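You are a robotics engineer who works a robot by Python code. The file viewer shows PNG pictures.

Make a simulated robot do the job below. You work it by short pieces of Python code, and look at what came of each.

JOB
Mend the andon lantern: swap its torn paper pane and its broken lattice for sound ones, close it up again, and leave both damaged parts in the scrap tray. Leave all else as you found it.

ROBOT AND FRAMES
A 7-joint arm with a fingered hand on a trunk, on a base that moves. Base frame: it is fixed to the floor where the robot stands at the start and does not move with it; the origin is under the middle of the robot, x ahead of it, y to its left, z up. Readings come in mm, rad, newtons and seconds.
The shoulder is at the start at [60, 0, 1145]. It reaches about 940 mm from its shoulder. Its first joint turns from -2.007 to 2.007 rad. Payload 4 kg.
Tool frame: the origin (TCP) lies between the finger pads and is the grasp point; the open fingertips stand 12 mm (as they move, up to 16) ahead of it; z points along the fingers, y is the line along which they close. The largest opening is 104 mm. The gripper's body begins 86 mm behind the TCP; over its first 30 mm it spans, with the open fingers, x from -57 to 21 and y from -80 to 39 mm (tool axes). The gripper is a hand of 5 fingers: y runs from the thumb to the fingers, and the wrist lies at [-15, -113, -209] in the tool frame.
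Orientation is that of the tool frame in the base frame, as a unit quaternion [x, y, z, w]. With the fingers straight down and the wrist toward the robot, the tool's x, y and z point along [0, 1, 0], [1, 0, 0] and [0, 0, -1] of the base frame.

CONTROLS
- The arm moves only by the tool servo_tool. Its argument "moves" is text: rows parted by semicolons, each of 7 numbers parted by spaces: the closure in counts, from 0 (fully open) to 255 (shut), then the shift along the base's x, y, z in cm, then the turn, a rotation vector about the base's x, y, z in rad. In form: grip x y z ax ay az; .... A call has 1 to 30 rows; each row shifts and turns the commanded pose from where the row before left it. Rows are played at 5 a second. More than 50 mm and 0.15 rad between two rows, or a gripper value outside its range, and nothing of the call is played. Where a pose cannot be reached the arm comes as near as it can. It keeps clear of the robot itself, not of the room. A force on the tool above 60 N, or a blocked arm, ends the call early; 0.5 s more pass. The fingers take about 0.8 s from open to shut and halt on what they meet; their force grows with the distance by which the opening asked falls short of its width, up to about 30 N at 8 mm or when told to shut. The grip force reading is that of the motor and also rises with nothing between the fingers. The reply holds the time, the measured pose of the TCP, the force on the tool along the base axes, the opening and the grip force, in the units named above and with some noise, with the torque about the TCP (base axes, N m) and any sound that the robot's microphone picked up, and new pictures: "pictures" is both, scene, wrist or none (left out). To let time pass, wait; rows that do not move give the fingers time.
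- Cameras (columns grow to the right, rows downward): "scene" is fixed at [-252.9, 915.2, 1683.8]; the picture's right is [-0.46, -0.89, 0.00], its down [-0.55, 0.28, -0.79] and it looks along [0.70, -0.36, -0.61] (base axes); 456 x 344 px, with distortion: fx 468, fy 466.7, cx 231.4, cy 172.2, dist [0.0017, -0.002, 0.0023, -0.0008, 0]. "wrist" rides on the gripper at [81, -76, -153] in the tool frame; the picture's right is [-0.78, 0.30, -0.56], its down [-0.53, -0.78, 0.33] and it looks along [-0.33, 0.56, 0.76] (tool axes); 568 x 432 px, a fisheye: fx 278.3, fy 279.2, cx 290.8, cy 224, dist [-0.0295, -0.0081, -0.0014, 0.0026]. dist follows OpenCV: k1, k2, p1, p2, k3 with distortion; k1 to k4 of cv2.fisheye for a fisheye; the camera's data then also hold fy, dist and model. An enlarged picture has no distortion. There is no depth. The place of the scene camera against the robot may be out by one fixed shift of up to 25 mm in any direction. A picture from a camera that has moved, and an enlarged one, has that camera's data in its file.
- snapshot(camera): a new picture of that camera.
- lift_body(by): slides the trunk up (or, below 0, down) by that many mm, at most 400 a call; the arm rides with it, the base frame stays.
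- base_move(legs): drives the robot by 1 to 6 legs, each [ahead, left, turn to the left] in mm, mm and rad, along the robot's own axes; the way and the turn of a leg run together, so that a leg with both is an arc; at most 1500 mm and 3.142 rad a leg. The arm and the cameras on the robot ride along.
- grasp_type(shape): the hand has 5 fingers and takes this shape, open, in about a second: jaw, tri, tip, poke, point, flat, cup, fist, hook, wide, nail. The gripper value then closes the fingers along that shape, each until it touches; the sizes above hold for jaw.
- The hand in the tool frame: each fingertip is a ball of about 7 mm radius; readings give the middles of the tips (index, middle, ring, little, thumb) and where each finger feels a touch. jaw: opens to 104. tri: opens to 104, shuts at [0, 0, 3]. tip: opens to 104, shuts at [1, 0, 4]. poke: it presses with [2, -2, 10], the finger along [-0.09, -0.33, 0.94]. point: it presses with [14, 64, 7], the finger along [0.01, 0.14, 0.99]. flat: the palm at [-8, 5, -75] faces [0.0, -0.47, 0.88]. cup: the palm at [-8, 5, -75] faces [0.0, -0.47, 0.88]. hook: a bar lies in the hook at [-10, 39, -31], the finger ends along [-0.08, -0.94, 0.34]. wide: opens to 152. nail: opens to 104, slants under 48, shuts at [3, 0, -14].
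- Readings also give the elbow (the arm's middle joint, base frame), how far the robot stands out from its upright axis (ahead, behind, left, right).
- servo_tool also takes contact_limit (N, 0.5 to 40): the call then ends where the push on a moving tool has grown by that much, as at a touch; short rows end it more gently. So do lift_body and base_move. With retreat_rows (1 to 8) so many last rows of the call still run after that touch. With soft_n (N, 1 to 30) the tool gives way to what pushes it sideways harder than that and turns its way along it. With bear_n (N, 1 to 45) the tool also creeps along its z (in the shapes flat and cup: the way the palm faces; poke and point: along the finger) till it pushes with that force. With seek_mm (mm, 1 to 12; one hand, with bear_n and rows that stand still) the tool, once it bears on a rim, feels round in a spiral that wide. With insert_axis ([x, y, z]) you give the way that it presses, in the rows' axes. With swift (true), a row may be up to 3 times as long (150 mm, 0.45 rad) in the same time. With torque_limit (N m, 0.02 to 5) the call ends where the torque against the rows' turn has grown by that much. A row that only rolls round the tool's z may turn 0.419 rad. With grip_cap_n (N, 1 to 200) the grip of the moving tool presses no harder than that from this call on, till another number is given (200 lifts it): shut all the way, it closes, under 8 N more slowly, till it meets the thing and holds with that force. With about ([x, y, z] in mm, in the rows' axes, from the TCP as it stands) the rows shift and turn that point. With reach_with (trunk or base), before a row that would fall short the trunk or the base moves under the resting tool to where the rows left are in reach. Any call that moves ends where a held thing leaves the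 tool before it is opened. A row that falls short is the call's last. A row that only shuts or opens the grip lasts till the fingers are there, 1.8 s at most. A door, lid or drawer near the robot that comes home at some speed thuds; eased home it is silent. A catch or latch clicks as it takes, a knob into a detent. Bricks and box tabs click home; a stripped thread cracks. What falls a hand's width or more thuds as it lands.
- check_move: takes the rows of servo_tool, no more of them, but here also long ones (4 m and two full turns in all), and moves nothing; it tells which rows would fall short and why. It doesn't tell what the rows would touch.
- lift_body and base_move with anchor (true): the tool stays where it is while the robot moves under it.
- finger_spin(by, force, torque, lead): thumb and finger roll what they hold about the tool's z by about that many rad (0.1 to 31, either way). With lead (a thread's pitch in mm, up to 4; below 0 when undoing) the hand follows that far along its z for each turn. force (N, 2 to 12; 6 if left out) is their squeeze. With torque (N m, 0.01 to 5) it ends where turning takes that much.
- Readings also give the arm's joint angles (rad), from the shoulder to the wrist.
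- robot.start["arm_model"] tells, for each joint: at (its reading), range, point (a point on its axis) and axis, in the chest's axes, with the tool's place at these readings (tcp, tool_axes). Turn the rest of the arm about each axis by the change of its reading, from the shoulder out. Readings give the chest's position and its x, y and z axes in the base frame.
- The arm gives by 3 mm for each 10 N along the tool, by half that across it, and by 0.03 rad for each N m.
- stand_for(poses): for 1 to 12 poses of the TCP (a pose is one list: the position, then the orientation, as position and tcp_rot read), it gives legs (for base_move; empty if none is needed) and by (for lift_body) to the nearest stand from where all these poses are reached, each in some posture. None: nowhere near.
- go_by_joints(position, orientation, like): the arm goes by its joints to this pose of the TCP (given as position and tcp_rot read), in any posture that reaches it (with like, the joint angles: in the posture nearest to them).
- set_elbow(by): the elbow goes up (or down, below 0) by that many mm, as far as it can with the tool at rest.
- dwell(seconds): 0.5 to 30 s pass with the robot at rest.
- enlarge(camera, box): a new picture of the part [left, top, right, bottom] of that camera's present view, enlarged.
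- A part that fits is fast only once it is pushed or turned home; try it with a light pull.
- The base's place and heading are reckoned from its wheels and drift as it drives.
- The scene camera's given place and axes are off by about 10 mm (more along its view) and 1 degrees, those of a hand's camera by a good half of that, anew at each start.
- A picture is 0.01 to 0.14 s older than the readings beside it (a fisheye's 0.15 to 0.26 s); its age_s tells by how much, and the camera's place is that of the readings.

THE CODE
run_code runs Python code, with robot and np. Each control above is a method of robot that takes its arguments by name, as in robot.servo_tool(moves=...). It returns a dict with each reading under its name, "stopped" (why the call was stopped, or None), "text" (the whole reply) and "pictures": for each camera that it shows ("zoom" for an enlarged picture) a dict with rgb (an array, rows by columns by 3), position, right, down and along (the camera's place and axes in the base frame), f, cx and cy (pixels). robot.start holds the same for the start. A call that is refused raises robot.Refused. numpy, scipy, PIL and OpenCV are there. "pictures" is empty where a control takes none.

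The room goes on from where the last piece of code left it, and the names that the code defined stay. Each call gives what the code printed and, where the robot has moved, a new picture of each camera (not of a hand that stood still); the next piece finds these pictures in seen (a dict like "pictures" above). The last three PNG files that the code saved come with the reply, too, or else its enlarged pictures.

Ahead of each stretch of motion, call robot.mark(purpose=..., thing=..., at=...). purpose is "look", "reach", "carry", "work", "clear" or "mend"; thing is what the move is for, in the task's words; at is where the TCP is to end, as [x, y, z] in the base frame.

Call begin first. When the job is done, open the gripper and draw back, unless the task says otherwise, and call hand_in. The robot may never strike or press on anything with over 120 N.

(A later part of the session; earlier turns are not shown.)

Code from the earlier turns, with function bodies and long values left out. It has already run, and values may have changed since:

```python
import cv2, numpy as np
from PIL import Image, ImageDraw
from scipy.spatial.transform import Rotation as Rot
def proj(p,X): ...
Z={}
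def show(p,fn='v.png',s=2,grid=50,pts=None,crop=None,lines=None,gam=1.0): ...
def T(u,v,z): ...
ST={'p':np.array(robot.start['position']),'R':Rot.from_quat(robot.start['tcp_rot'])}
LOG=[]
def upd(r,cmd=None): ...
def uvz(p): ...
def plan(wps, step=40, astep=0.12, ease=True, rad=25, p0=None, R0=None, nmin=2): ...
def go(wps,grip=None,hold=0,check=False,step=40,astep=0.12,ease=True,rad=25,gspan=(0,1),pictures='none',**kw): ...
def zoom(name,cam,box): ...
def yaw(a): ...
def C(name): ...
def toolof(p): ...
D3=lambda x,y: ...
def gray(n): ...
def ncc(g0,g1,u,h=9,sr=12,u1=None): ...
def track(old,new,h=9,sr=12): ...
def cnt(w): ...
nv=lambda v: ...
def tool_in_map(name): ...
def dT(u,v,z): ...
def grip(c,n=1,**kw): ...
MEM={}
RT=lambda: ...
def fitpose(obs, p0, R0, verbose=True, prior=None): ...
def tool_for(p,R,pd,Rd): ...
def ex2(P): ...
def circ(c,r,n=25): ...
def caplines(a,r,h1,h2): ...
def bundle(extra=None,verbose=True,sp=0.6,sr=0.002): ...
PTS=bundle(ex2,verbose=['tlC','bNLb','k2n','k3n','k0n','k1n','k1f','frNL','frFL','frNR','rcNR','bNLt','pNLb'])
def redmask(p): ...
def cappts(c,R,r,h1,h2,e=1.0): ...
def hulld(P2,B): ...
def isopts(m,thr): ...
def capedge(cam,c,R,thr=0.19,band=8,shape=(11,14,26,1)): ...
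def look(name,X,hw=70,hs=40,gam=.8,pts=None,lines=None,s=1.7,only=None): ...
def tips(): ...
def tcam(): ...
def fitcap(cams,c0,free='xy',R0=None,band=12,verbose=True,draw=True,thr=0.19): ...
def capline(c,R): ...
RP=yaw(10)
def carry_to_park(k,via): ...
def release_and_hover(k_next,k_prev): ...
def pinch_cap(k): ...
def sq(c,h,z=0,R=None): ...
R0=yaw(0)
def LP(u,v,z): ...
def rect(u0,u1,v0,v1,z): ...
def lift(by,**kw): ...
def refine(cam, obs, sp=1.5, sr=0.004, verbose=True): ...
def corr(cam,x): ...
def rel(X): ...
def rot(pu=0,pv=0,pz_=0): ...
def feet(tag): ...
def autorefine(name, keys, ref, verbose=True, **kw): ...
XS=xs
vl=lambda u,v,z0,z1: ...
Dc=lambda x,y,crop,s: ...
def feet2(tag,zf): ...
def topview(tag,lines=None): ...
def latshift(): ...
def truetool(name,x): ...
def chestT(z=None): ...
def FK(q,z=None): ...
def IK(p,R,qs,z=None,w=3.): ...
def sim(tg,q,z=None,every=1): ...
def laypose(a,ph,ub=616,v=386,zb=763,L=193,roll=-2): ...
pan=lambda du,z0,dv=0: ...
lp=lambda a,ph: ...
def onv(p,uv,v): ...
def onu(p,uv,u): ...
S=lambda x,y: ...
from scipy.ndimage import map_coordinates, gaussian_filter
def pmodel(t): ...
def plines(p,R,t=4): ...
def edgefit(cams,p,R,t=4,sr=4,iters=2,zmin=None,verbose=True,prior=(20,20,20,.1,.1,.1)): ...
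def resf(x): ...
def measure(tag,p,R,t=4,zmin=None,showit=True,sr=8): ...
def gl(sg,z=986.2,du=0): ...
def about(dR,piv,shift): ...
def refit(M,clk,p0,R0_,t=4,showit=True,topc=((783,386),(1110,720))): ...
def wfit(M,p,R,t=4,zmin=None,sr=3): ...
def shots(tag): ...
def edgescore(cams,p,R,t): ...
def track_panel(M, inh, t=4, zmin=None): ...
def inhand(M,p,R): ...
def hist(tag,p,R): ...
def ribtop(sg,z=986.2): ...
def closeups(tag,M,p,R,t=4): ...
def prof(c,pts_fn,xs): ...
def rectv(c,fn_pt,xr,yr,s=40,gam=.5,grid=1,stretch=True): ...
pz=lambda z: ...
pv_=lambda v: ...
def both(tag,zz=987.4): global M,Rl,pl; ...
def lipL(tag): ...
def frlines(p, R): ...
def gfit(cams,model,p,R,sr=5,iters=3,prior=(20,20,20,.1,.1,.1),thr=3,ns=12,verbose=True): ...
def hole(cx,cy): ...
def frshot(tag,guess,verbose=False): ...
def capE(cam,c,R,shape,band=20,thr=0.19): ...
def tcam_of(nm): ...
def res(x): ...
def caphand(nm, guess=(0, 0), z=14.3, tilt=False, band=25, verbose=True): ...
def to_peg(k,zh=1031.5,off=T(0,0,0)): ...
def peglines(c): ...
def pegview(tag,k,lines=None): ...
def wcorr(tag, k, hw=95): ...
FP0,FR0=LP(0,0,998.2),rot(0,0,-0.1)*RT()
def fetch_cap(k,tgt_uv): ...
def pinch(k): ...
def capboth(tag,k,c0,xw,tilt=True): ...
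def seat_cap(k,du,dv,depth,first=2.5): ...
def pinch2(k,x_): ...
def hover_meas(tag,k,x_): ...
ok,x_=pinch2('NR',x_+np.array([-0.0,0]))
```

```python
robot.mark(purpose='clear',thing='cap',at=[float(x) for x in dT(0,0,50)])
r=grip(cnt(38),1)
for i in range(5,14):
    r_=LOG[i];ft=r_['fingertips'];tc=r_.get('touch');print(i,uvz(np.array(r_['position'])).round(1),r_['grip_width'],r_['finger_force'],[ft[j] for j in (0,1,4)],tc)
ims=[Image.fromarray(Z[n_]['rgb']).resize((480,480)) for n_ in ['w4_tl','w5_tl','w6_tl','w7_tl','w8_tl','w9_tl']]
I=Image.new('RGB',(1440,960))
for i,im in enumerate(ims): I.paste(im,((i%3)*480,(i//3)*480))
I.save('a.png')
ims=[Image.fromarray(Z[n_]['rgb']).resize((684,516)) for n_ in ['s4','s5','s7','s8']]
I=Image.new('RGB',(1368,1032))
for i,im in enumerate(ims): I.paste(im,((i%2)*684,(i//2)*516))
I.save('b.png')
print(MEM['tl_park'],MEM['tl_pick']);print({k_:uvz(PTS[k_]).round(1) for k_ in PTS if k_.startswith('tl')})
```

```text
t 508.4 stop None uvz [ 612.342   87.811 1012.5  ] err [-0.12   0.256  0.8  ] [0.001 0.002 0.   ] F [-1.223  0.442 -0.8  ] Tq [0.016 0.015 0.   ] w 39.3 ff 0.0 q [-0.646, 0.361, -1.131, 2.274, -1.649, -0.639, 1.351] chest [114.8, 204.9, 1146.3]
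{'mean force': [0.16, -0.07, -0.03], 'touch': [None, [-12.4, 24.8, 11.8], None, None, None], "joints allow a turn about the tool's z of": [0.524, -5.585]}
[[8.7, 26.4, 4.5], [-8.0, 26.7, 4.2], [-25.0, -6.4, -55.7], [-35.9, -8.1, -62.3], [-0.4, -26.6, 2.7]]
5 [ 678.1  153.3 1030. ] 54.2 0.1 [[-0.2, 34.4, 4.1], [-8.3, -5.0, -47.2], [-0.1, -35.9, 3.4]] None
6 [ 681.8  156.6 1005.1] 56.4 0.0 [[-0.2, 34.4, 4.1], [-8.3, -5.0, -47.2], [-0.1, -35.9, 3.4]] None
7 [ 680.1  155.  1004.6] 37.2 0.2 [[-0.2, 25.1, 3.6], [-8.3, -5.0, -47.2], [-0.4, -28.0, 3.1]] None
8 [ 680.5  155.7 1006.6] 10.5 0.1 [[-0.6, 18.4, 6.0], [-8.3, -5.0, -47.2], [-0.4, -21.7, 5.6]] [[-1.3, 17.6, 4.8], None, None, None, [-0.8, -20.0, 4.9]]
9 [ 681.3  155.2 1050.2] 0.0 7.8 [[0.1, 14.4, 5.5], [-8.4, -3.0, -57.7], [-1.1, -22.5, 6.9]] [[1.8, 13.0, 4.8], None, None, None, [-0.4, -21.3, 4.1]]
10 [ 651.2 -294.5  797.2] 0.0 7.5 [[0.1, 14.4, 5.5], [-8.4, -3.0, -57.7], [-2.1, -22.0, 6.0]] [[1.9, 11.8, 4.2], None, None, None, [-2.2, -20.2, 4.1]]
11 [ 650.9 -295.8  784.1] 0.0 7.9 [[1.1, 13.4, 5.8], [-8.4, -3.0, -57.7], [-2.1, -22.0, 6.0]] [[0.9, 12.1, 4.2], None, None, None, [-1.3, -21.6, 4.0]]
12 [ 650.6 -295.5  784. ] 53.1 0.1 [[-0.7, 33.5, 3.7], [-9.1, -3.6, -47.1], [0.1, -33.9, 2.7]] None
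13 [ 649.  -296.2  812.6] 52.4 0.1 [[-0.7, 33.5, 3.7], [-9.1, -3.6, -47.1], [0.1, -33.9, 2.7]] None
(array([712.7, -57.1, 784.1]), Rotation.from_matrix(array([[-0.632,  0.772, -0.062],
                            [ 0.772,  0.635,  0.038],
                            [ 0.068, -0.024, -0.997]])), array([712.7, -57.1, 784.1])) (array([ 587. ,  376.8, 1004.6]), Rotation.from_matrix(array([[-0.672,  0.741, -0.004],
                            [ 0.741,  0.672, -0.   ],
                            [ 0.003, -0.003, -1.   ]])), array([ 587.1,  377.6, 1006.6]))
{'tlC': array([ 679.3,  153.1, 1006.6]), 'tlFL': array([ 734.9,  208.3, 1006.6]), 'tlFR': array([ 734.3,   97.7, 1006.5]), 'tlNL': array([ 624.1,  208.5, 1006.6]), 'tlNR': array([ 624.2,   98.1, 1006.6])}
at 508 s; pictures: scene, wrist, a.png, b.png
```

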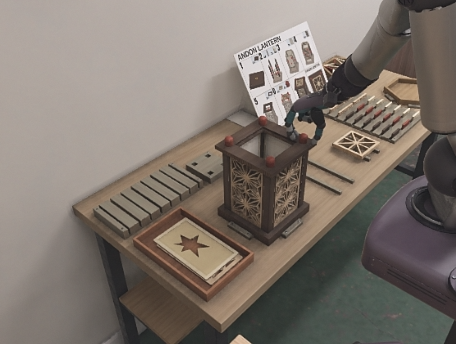

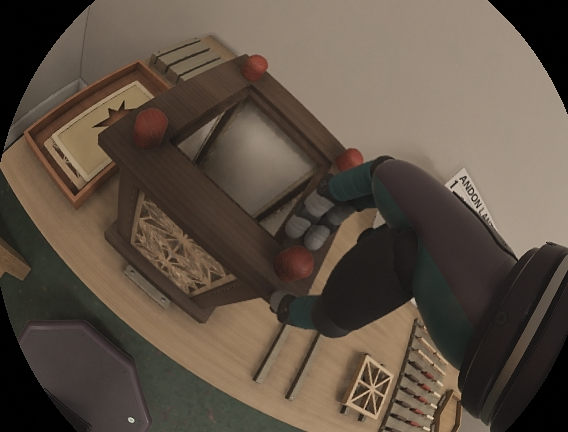

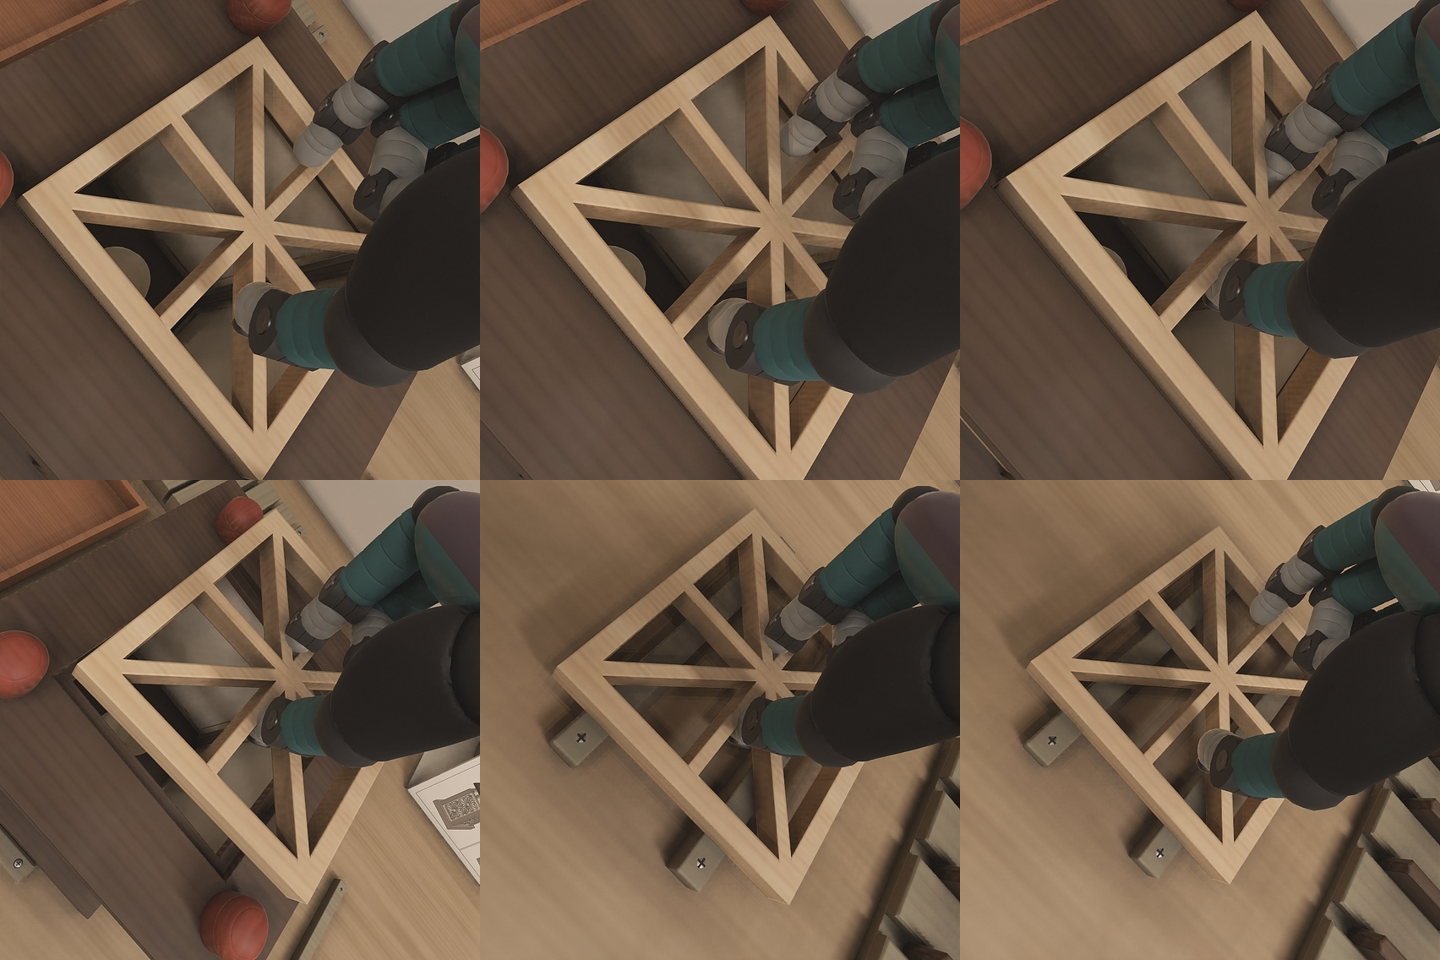

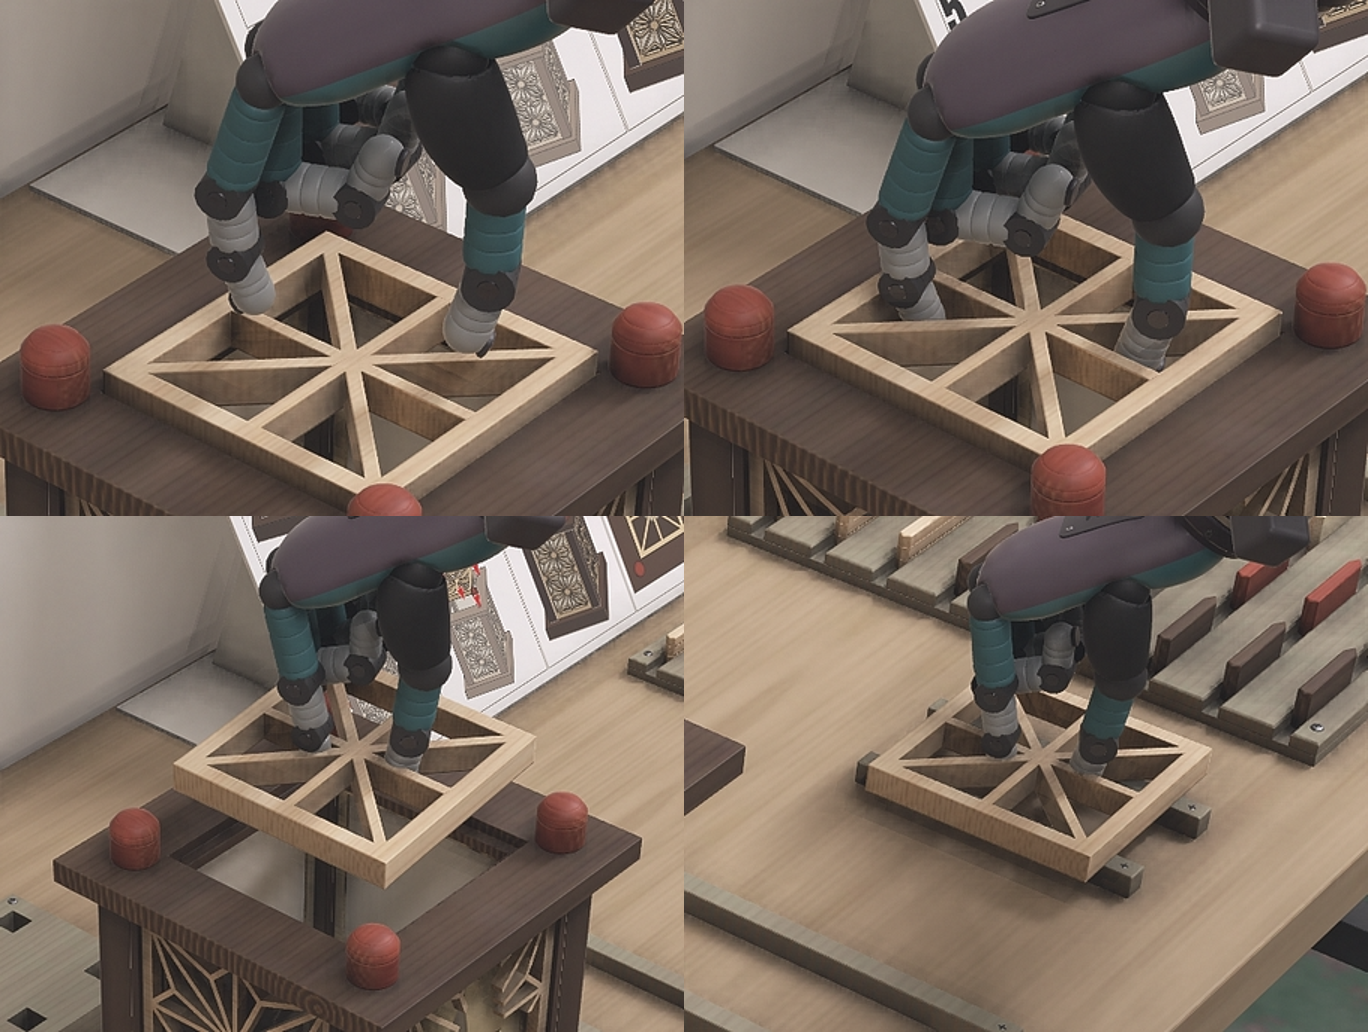

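```python
h_=55.3
def tllines(p,R):
    sq_=lambda h,z:[p+R.apply([a*h,b*h,z]) for a,b in [(-1,-1),(1,-1),(1,1),(-1,1),(-1,-1)]]
    return [sq_(h_,0),sq_(h_,-13),[p+R.apply([-45,0,0]),p+R.apply([45,0,0])],[p+R.apply([0,-45,0]),p+R.apply([0,45,0])]]
zoom('tl1s','scene',[325,125,387,172]);cS=corr(C('tl1s'),XS)
zoom('tl1w','wrist',[325,340,410,425])
p0_=T(648,-297,784.5)
show(cS,'a.png',s=2.2,gam=.7,grid=50,lines=tllines(p0_,RT()))
show(C('tl1w'),'b.png',s=1.6,gam=.7,grid=50,lines=tllines(p0_,RT()))
show(C('w4_tl'),'c.png',s=1.8,gam=.7,grid=50,lines=tllines(LP(0.2,-0.2,1006.6),RT()))
```

```text
at 508 s; pictures: a.png, b.png, c.png
```

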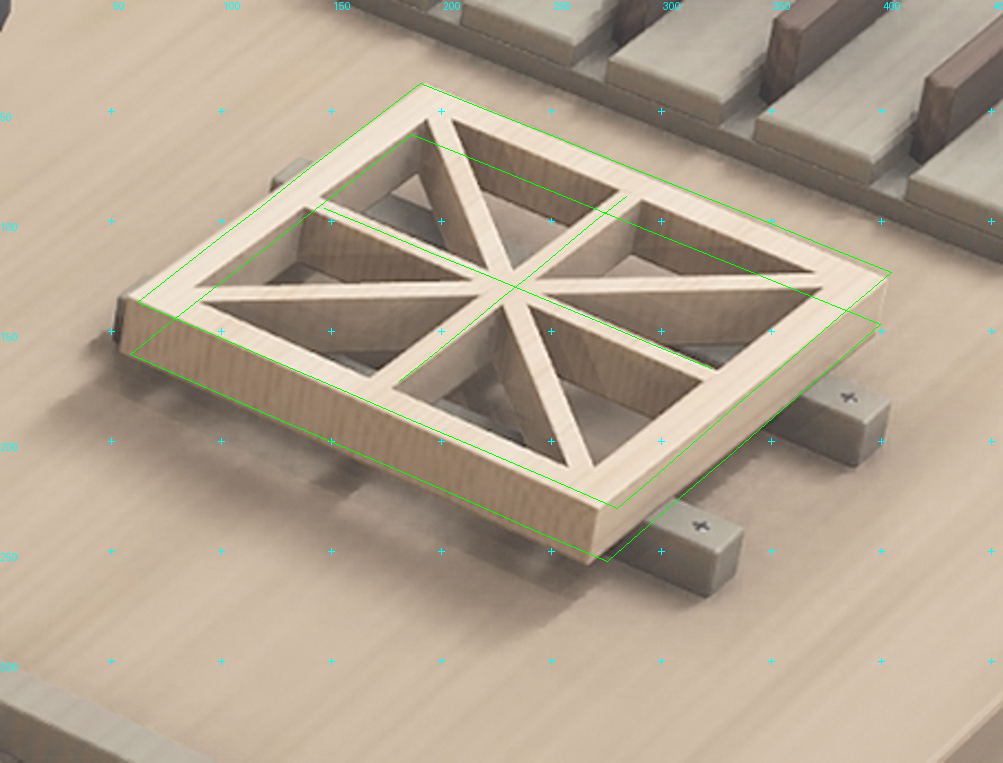

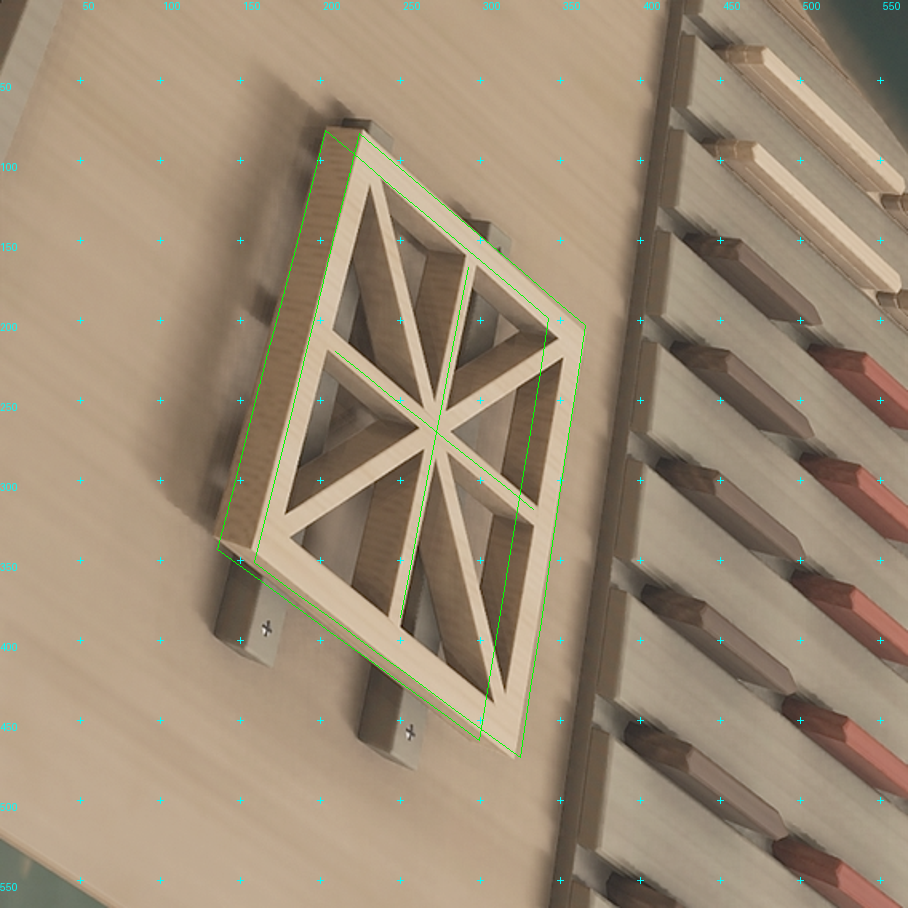

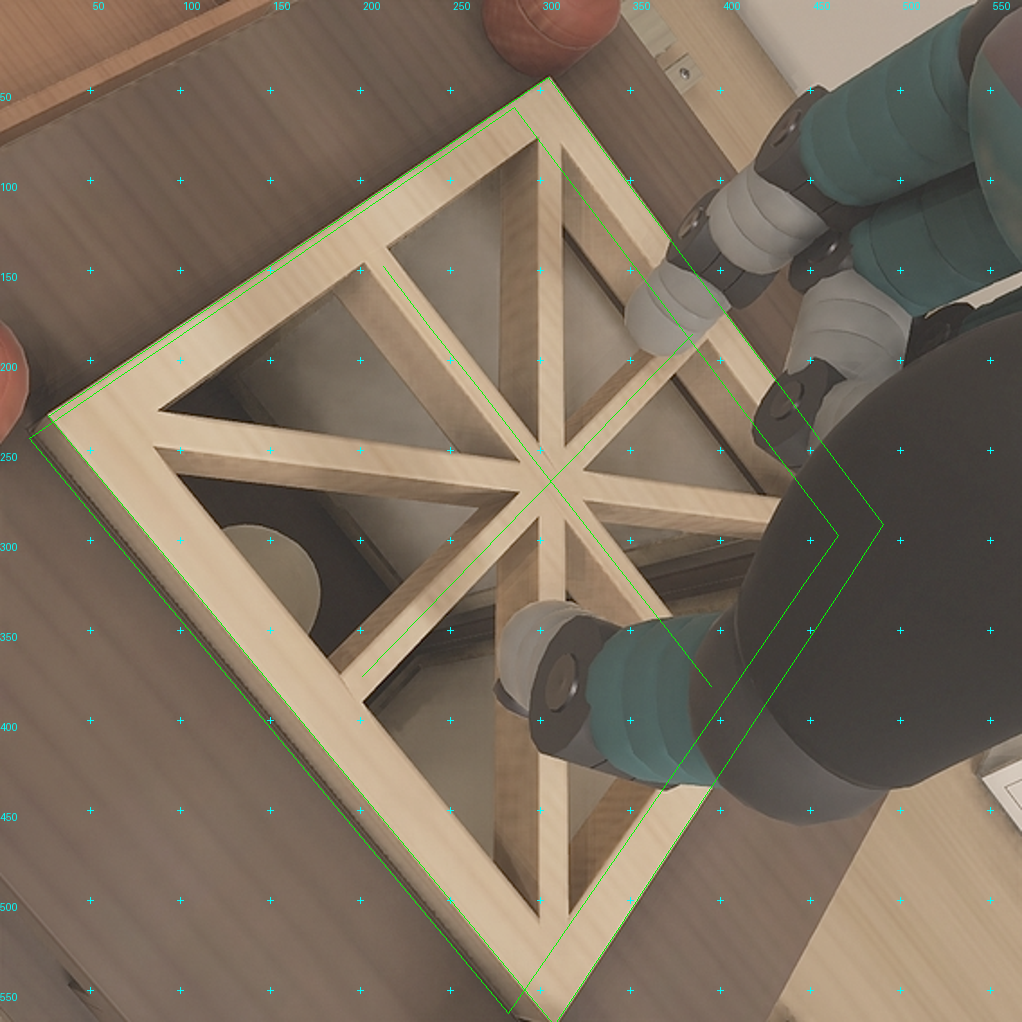

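```python
def TLmodel(hw=2.35,ri=46.4,ro=55.3,sel=None):
    E=[]
    for q in range(4):
        Rq=Rot.from_rotvec([0,0,q*np.pi/2]);a=lambda x,y:Rq.apply([x,y,0])
        for s in (1,-1):
            E.append((a(12,s*hw),a(ri-3,s*hw)))                      # straight spoke
            o=np.array([-s,s])*hw/np.sqrt(2)
            E.append((a(9+o[0],9+o[1]),a(ri-8+o[0],ri-8+o[1])))      # diagonal spoke
            E.append((a(ri,s*6),a(ri,s*(ri-9))))                     # inner rim
        E.append((a(ro,-50),a(ro,50)))
    return E
c4=C('w4_tl');pt4,Rt4=LP(0.2,-0.2,1006.6),RT()
G4=gaussian_filter(c4['rgb'].astype(float).mean(2),.7)
def pr4(f,xs): return np.array([map_coordinates(G4,np.array(proj(c4,np.array([pt4+Rt4.apply(m) for m in f(x)])))[:,::-1].T,order=1).mean() for x in xs])
xs=np.arange(-5,5,.05);g=np.gradient(pr4(lambda x:[[x,y,0] for y in np.linspace(15,40,12)],xs));print('spoke',xs[g.argmax()],xs[g.argmin()])
g=np.gradient(pr4(lambda x:[[-y+x/2**.5,y+x/2**.5,0] for y in np.linspace(12,35,12)],xs));print('diag',xs[g.argmax()],xs[g.argmin()])
xs=np.arange(42,60,.05);g=np.gradient(pr4(lambda x:[[y,x,0] for y in np.linspace(-30,-10,12)],xs));print('rim L',xs[g.argmax()],xs[g.argmin()])
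g=np.gradient(pr4(lambda x:[[-x,y,0] for y in np.linspace(10,30,12)],xs));print('rim N',xs[g.argmax()],xs[g.argmin()])
```

```text
spoke -2.450000000000009 2.649999999999973
diag -2.4000000000000092 2.599999999999973
rim L 47.44999999999969 55.49999999999923
rim N 47.2999999999997 55.34999999999924
at 508 s; pictures: none, as the robot has not moved
```

```python
TLM=TLmodel(2.5,47.35,55.4)
pt_,Rt_=gfit([C('tl1w')],TLM,T(648.5,-297,784.5),rot(0,0,-2)*RT(),sr=3,iters=4,thr=6,prior=(5,5,.3,.003,.003,.05))
ps_,Rs_=gfit([cS],TLM,T(648.5,-296,784.5),rot(0,0,-2)*RT(),sr=3,iters=4,thr=6,prior=(5,5,.3,.003,.003,.05))
yw=np.degrees((RT().inv()*Rs_).as_rotvec())[2]
RTL=yaw(22.5+yw);TLP=T(*((uvz(pt_)+uvz(ps_))/2)[:2],784.5)
print(uvz(TLP),yw)
qn=np.array(ST['r']['joint angles'])
W=[(T(620,-60,1070),yaw(13)),(TLP+T(-8,25,190),RTL),(TLP+[0,0,70],RTL),(TLP+[0,0,25],RTL)]
q=sim(plan([(dT(0,0,62),RP)]+W,rad=50),qn,1145,every=3)
```

```text
gfit [ 648.4  -297.16  783.85] rel [ -30.7  -450.46  783.85] rot [-0.01  0.2  -1.77] n 336 med 0.0
gfit [ 648.96 -296.01  784.47] rel [ -30.14 -449.31  784.47] rot [ 0.12  0.11 -1.76] n 336 med 0.01
[ 648.684 -296.588  784.5  ] -1.76066852839849
[ 612.   88. 1025.] e 0.0 dq 0.10 [-0.72  0.31 -1.19  2.27 -1.75 -0.61  1.44] wr [ 503.   53. 1234.] el [ 318.  221. 1479.]
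[ 615.   34. 1072.] e 0.0 dq 0.25 [-0.67  0.29 -1.34  2.13 -1.97 -0.79  1.55] wr [ 507.   -3. 1282.] el [ 317.  214. 1480.]
[ 622.  -77. 1060.] e 0.0 dq 0.16 [-0.1   0.56 -1.12  1.9  -1.83 -1.12  1.29] wr [ 515. -119. 1269.] el [ 422.  171. 1442.]
[ 632. -181. 1015.] e 0.0 dq 0.11 [ 0.28  0.83 -0.97  1.61 -1.73 -1.3   1.15] wr [ 528. -230. 1225.] el [ 486.   81. 1381.]
[ 641. -270.  957.] e 0.0 dq 0.10 [ 0.54  1.08 -0.87  1.27 -1.68 -1.38  1.13] wr [ 541. -324. 1166.] el [ 504.   -6. 1308.]
[ 648. -296.  849.] e 0.0 dq 0.08 [ 0.64  1.31 -0.78  1.1  -1.58 -1.29  1.07] wr [ 548. -350. 1058.] el [ 510.  -49. 1234.]
[ 649. -297.  810.] e 0.0 dq 0.03 [ 0.66  1.39 -0.75  1.06 -1.55 -1.25  1.04] wr [ 548. -351. 1019.] el [ 511.  -58. 1208.]
at 508 s; pictures: none, as the robot has not moved
```

```python
r=go([(dT(0,0,30),RP),(dT(2,-25,58),RP)],rad=20)
r=robot.grasp_type(shape='tip');upd(r,(ST['cp'],ST['cR']));ST['grip']=0
W=[(T(622,-80,1062),yaw(13)),(TLP+T(-8,25,190),RTL),(TLP+[0,0,70],RTL),(TLP+[0,0,25],RTL)]
c=go(W,grip=cnt(56),check=True,rad=50);assert 'every row is in reach' in c['text']
robot.mark(purpose='reach',thing='top lattice',at=[float(x) for x in TLP+[0,0,-1]])
r=go(W,grip=cnt(56),rad=50,hold=3,gspan=(0,0.7));print(r['fingertips'])
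def tlshot(tag,p,R,box=[195,160,395,360],prior=(20,20,20,.1,.1,.1),sr=6):
    zoom(tag,'wrist',box);p,R=gfit([C(tag)],TLM,p,R,sr=sr,iters=4,thr=8,prior=prior);t,Rn=tcam_of(tag)
    print('lattice in tool',Rn.inv().apply(p-t).round(2),'lattice-tool (uvz)',(uvz(p)-uvz(t)).round(2),'tool rot',np.degrees(RT().inv().apply((Rn*R0.inv()).as_rotvec())).round(2))
    show(C(tag),'a.png',s=1.7,gam=.7,grid=0,lines=tllines(p,R));return p,R,t,Rn
pt_,Rt_,t,Rn=tlshot('tl2',TLP,rot(0,0,yw)*RT())
```

```text
t 509.3 stop None uvz [ 615.894   61.436 1071.   ] err [ 1.432 -1.119  1.3  ] [0.003 0.001 0.001] F [-0.259  1.05  -0.3  ] Tq [-0.038 -0.018  0.   ] w 39.1 ff 0.1 q [-0.791, 0.213, -1.337, 2.171, -2.04, -0.667, 1.667] chest [114.8, 204.6, 1146.3]
{"joints allow a turn about the tool's z of": [1.047, -5.411]}
15 rows: every row is in reach
t 515.1 stop None uvz [ 648.205 -295.676  810.4  ] err [-0.478  0.912  0.9  ] [ 0.005 -0.004 -0.002] F [ 0.692 -0.144  0.3  ] Tq [ 0.025 -0.02   0.02 ] w 55.7 ff 0.0 q [0.672, 1.382, -0.731, 1.058, -1.569, -1.246, 1.04] chest [115.6, 203.2, 1145.3]
{'mean force': [-0.23, -0.25, -0.1], "joints allow a turn about the tool's z of": [1.396, -0.873]}
[[0.1, 35.3, 3.8], [-9.4, -3.9, -47.1], [-25.0, -6.4, -55.7], [-35.7, -8.3, -60.9], [0.3, -35.9, 2.9]]
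gfit [ 650.19 -295.34  785.5 ] rel [ -28.91 -448.64  785.5 ] rot [ 0.01  0.17 -1.8 ] n 266 med 0.06
lattice in tool [ 1.87  1.9  24.61] lattice-tool (uvz) [  1.24   2.45 -24.6 ] tool rot [ 0.02 -0.27 20.57]
at 515 s; pictures: scene, wrist, a.png
```

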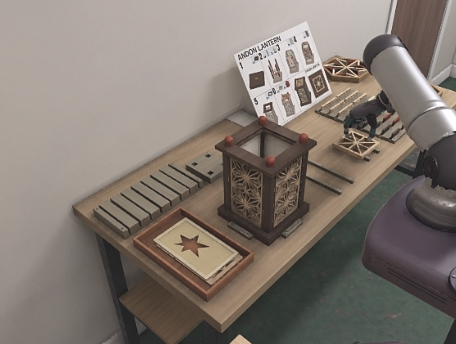

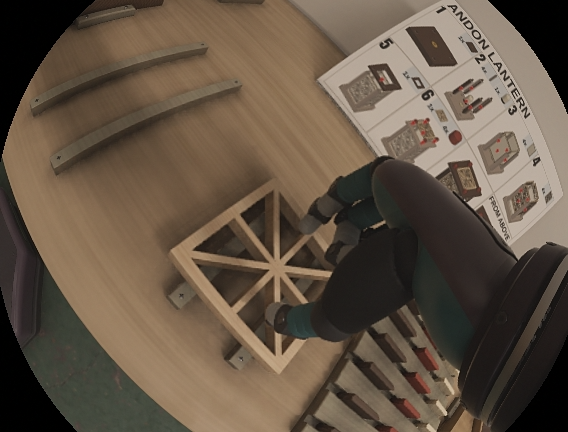

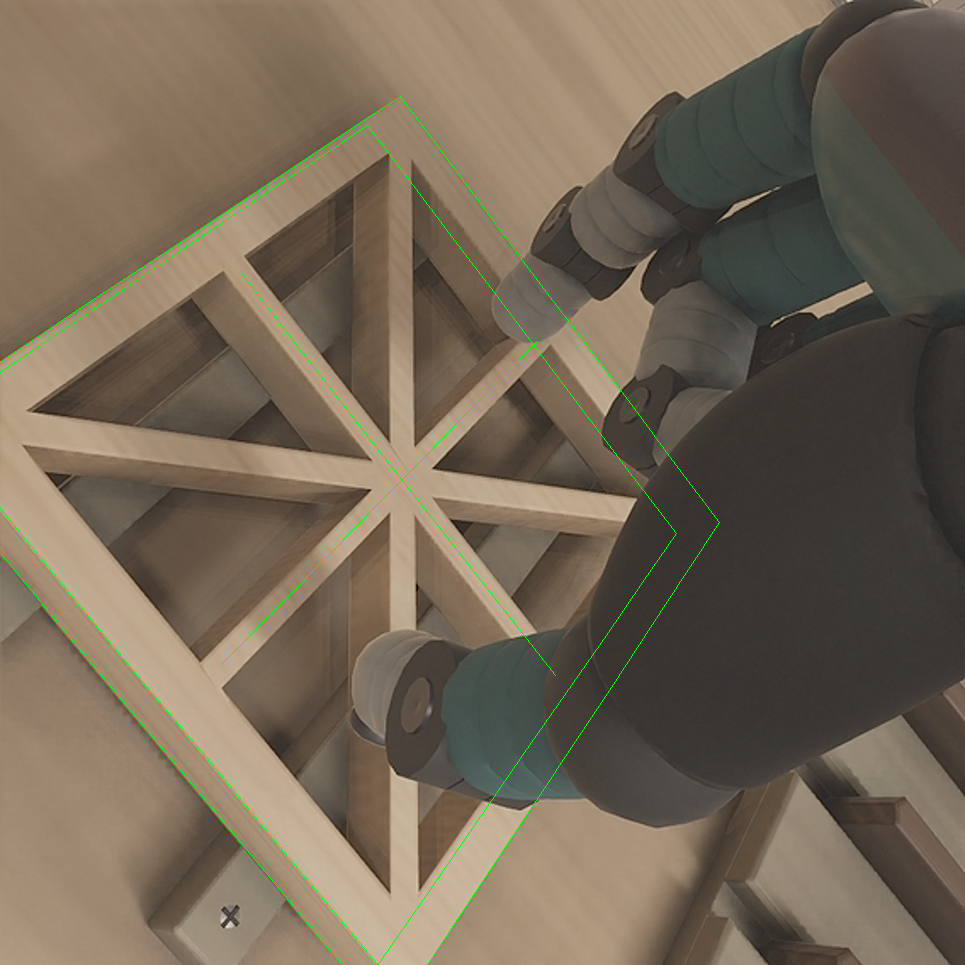

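```python
d=pt_-t+RTL.apply([0,0.4,0]);d[2]=-25.2;print(uvz(d))
r=go([(ST['cp']+d*[1,1,0.35],RTL),(ST['cp']+d,RTL)],step=6,rad=4,hold=1,contact_limit=3)
pt_,Rt_,t,Rn=tlshot('tl3',pt_,Rt_)
loc=Rn.inv().apply(pt_-t)
if r['stopped'] is None and abs(loc[0])<1.3 and abs(loc[1])<2:
    r=grip(255,2,grip_cap_n=7)
    pt_,Rt_,t,Rn=tlshot('tl4',pt_,Rt_)
```

```text
[  1.609   2.587 -25.2  ]
t 517.1 stop None uvz [ 649.875 -293.408  784.6  ] err [-0.418  0.593  0.3  ] [ 0.005 -0.004 -0.002] F [0.102 0.282 0.   ] Tq [-0.025  0.02   0.   ] w 55.7 ff 0.1 q [0.679, 1.431, -0.714, 1.035, -1.548, -1.218, 1.021] chest [115.6, 203.2, 1145.3]
{"joints allow a turn about the tool's z of": [3.491, -0.873]}
gfit [ 648.1  -296.16  784.37] rel [ -31.   -449.46  784.37] rot [ 0.02  0.11 -1.85] n 240 med 0.21
lattice in tool [-1.03 -0.76  0.39] lattice-tool (uvz) [-0.34 -1.23 -0.4 ] tool rot [ 0.02 -0.25 20.54]
t 518.7 stop None uvz [ 650.353 -293.262  784.9  ] err [0.06  0.739 0.6  ] [ 0.005 -0.004 -0.002] F [1.016 0.165 1.   ] Tq [-0.02  -0.025  0.01 ] w 16.0 ff 0.1 q [0.679, 1.431, -0.714, 1.033, -1.548, -1.218, 1.023] chest [115.6, 203.3, 1145.3]
{'mean force': [-0.02, -0.04, 0.11], 'touch': [[-0.4, 16.4, 5.1], None, None, None, [-0.4, -21.4, 4.1]], "joints allow a turn about the tool's z of": [3.491, -0.873]}
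[[0.0, 19.3, 6.0], [-9.4, -3.9, -47.1], [-25.0, -6.4, -55.7], [-35.7, -8.3, -60.9], [0.1, -24.3, 4.1]]
gfit [ 648.53 -295.55  785.42] rel [ -30.57 -448.85  785.42] rot [ 0.    0.12 -1.97] n 226 med 0.22
lattice in tool [-0.63 -0.65 -0.33] lattice-tool (uvz) [-0.39 -0.82  0.32] tool rot [ 0.03 -0.29 20.57]
at 519 s; pictures: scene, wrist, a.png
```

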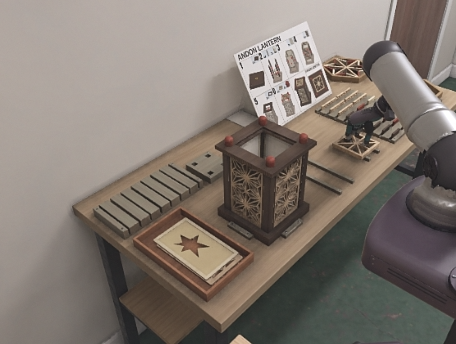

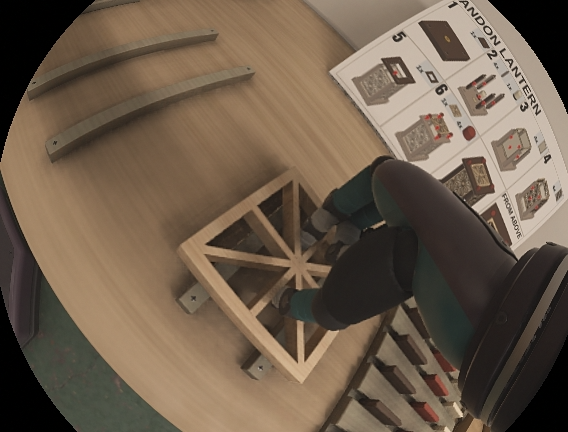

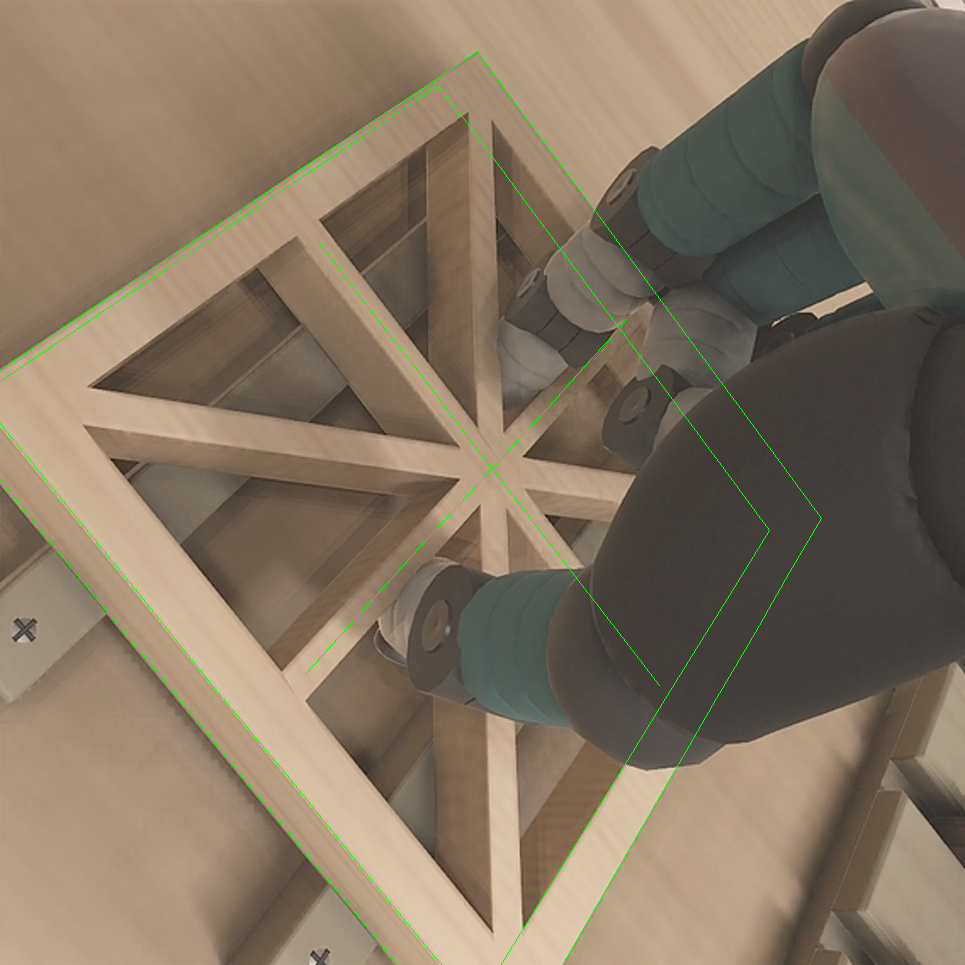

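```python
r=grip(255,6)
pt_,Rt_,t,Rn=tlshot('tl5',pt_,Rt_)
```

```text
t 520.6 stop None uvz [ 649.253 -294.247  785.5  ] err [-1.04  -0.246  1.2  ] [ 0.004  0.    -0.002] F [-0.026  0.222  2.4  ] Tq [ 0.049  0.078 -0.06 ] w 0.2 ff 7.0 q [0.679, 1.429, -0.717, 1.033, -1.55, -1.218, 1.028] chest [115.3, 203.2, 1145.3]
{'mean force': [0.31, 0.17, 2.9], 'touch': [[2.0, 13.8, 3.3], None, None, None, [-0.7, -20.4, 4.6]], "joints allow a turn about the tool's z of": [3.491, -0.873]}
[[1.2, 15.0, 7.8], [-9.7, -4.8, -49.1], [-24.3, -7.4, -56.8], [-36.2, -7.9, -64.3], [-0.6, -23.5, 5.8]]
gfit [ 648.48 -296.33  785.48] rel [ -30.62 -449.63  785.48] rot [-2.56 -0.07 -3.85] n 67 med 0.49
lattice in tool [-0.37 -1.15 -0.95] lattice-tool (uvz) [-0.95 -0.75  0.95] tool rot [ 0.06 -0.08 20.51]
at 521 s; pictures: scene, wrist, a.png
```

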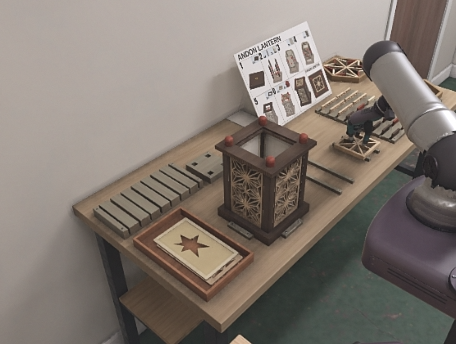

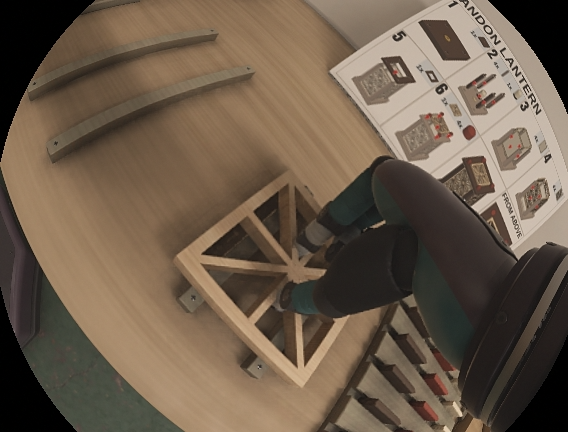

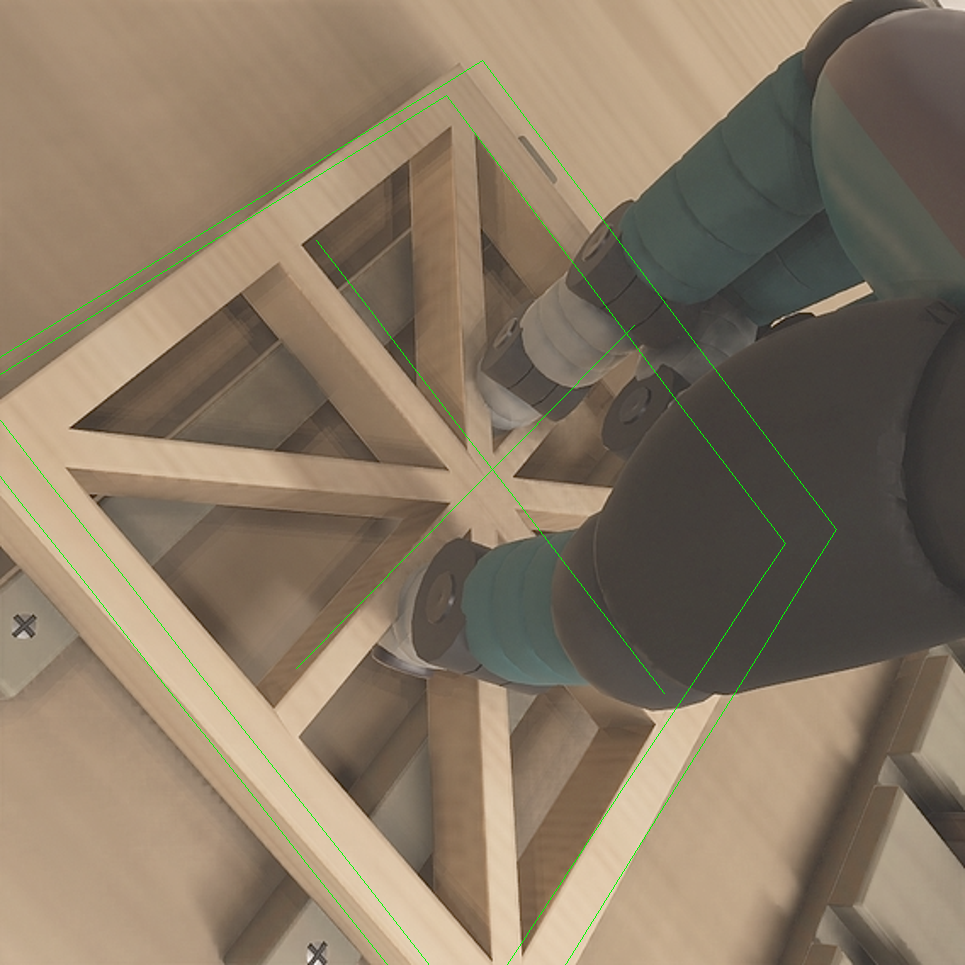

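```python
robot.mark(purpose='carry',thing='top lattice',at=[float(x) for x in LP(0,0,1006.6)])
r=go([(dT(0,0,35),RTL)],step=10,hold=3);print(r['fingertips'])
def tlscore(c,G,p,R):
    P=np.concatenate([np.linspace(a,b,6) for a,b in TLM]);u=np.array(proj(c,p+R.apply(P)))
    ok=(u[:,0]>2)&(u[:,1]>2)&(u[:,0]<G.shape[1]-3)&(u[:,1]<G.shape[0]-3)
    return np.minimum(map_coordinates(G,[u[ok,1],u[ok,0]],order=1),6).sum()
def tlfind(tag,p,R,box=[165,150,395,385],rng=6):
    zoom(tag,'wrist',box);c=C(tag);g=gaussian_filter(c['rgb'].astype(float).mean(2),2.0);G=np.hypot(*np.gradient(g));best=[]
    for du in np.arange(-rng,rng+.1,1.5):
        for dv in np.arange(-rng,rng+.1,1.5):
            for a in (-4.5,-3,-1.5,0,1.5,3,4.5):
                best.append((tlscore(c,G,p+T(du,dv,0),rot(0,0,a)*R),du,dv,a))
    best.sort(reverse=True);out=[]
    for _,du,dv,a in best[:4]:
        q,S=gfit([c],TLM,p+T(du,dv,0),rot(0,0,a)*R,sr=8,iters=5,thr=8,ns=6,verbose=False);out.append((tlscore(c,G,q,S),q,S))
    out.sort(key=lambda x:-x[0]);_,q,S=out[0]
    return tlshot(tag,q,S,box=box,sr=3)
t,Rn=tcam()
pt_,Rt_,t,Rn=tlfind('tl6',t+RTL.apply([-0.5,-4,1.5]),rot(0,0,-1)*RT())
```

```text
t 522.5 stop None uvz [ 650.066 -294.646  820.8  ] err [-0.227 -0.646  1.5  ] [ 0.005 -0.003 -0.001] F [-0.102 -0.282 -0.6  ] Tq [-0.051 -0.024  0.   ] w 0.2 ff 7.1 q [0.661, 1.363, -0.738, 1.075, -1.573, -1.251, 1.045] chest [115.6, 203.2, 1145.3]
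{'mean force': [-0.15, 0.13, -0.12], 'touch': [[2.8, 13.2, 4.0], None, None, None, [-2.0, -21.4, 5.0]], "joints allow a turn about the tool's z of": [1.396, -0.873]}
[[2.5, 15.2, 6.5], [-8.8, -2.6, -58.2], [-24.9, -4.7, -66.0], [-37.2, -6.2, -71.5], [-2.0, -22.6, 5.9]]
gfit [ 648.19 -297.4   817.67] rel [ -30.91 -450.7   817.67] rot [-2.66 -1.18  5.03] n 216 med 0.24
lattice in tool [ 0.17 -3.18  0.61] lattice-tool (uvz) [-3.03 -0.96 -0.62] tool rot [-0.02 -0.24 20.54]
at 523 s; pictures: scene, wrist, a.png
```

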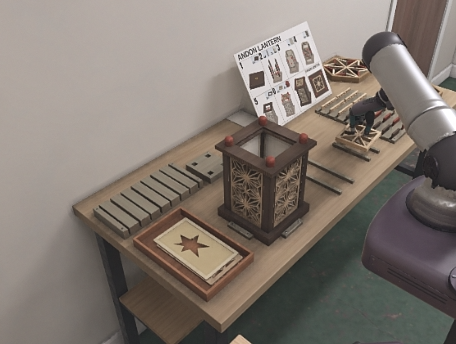

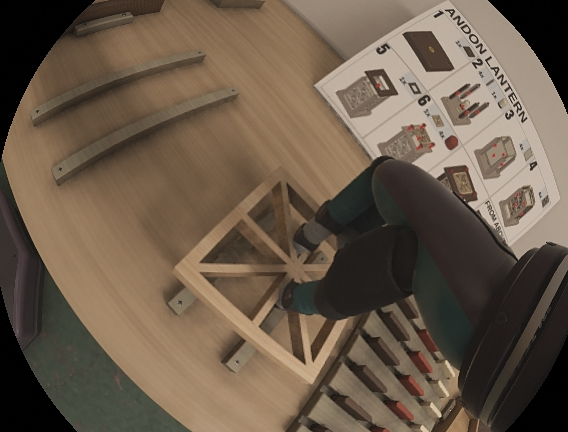

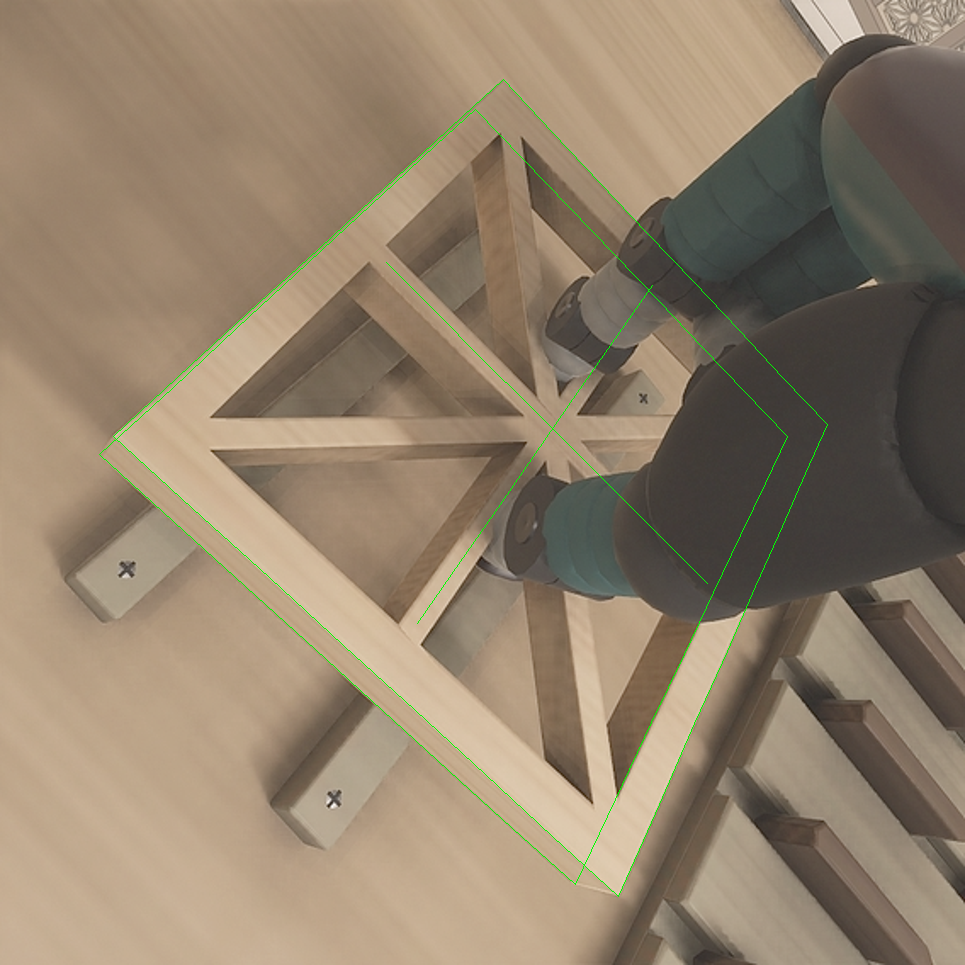

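```python
INT=(Rn.inv().apply(pt_-t),Rn.inv()*Rt_)
Rd=rot(0,0,-0.1)*RT()
pH,RH=tool_for(pt_+(ST['cp']-t),Rt_,LP(0,0,1041),Rd)
print(uvz(pH),np.degrees(RT().inv().apply((RH*R0.inv()).as_rotvec())))
W=[(dT(0,0,50),RTL),(T(655,-235,985),RH),(T(675,-40,1085),RH),(pH+[0,0,36],RH),(pH,RH)]
c=go(W,check=True,rad=45,step=34);assert 'every row is in reach' in c['text']
r=go(W,rad=45,step=34,hold=4);print(r['fingertips'])
t,Rn=tcam()
pt_,Rt_,t,Rn=tlfind('tl7',t+Rn.apply(INT[0]),Rn*INT[1],rng=3)
FRW=[((-85,91.5,0),(85,91.5,0)),((91.5,85,0),(91.5,20,0)),((-91.5,85,-11),(-91.5,-40,-11))]
zoom('tl7f','wrist',[90,110,400,420]);show(C('tl7f'),'b.png',s=1.7,gam=.55,grid=0,lines=frlines(FP0,FR0))
zoom('tl7s','scene',[215,95,320,175]);show(corr(C('tl7s'),XS),'c.png',s=2.2,gam=.6,grid=0,lines=frlines(FP0,FR0)[2:4]+tllines(pt_,Rt_))
```

```text
[ 682.217  153.951 1041.597] [ 2.834  0.682 15.601]
21 rows: every row is in reach
t 528.4 stop None uvz [ 681.811  154.158 1040.8  ] err [-0.406  0.207 -0.797] [-0.001 -0.001 -0.001] F [0.  0.  0.1] Tq [-0.002  0.054  0.02 ] w 0.2 ff 6.8 q [-0.712, 0.431, -1.033, 2.051, -1.813, -0.679, 1.689] chest [113.9, 205.5, 1145.8]
{'mean force': [0.23, 0.1, -0.37], 'touch': [[-0.4, 11.6, 4.9], None, None, None, [-2.2, -21.0, 3.9]], "joints allow a turn about the tool's z of": [0.873, -5.585]}
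[[-0.2, 14.0, 6.1], [-8.8, -2.6, -58.2], [-24.9, -4.7, -66.0], [-37.2, -6.2, -71.5], [-2.7, -22.6, 6.2]]
gfit [ 677.73  150.95 1040.83] rel [  -1.37   -2.35 1040.83] rot [-1.99 -0.79 -2.88] n 222 med 0.23
lattice in tool [-1.16 -3.6   0.37] lattice-tool (uvz) [-3.17 -2.05 -0.4 ] tool rot [ 2.71  0.75 15.34]
at 528 s; pictures: scene, wrist, a.png, b.png, c.png
```

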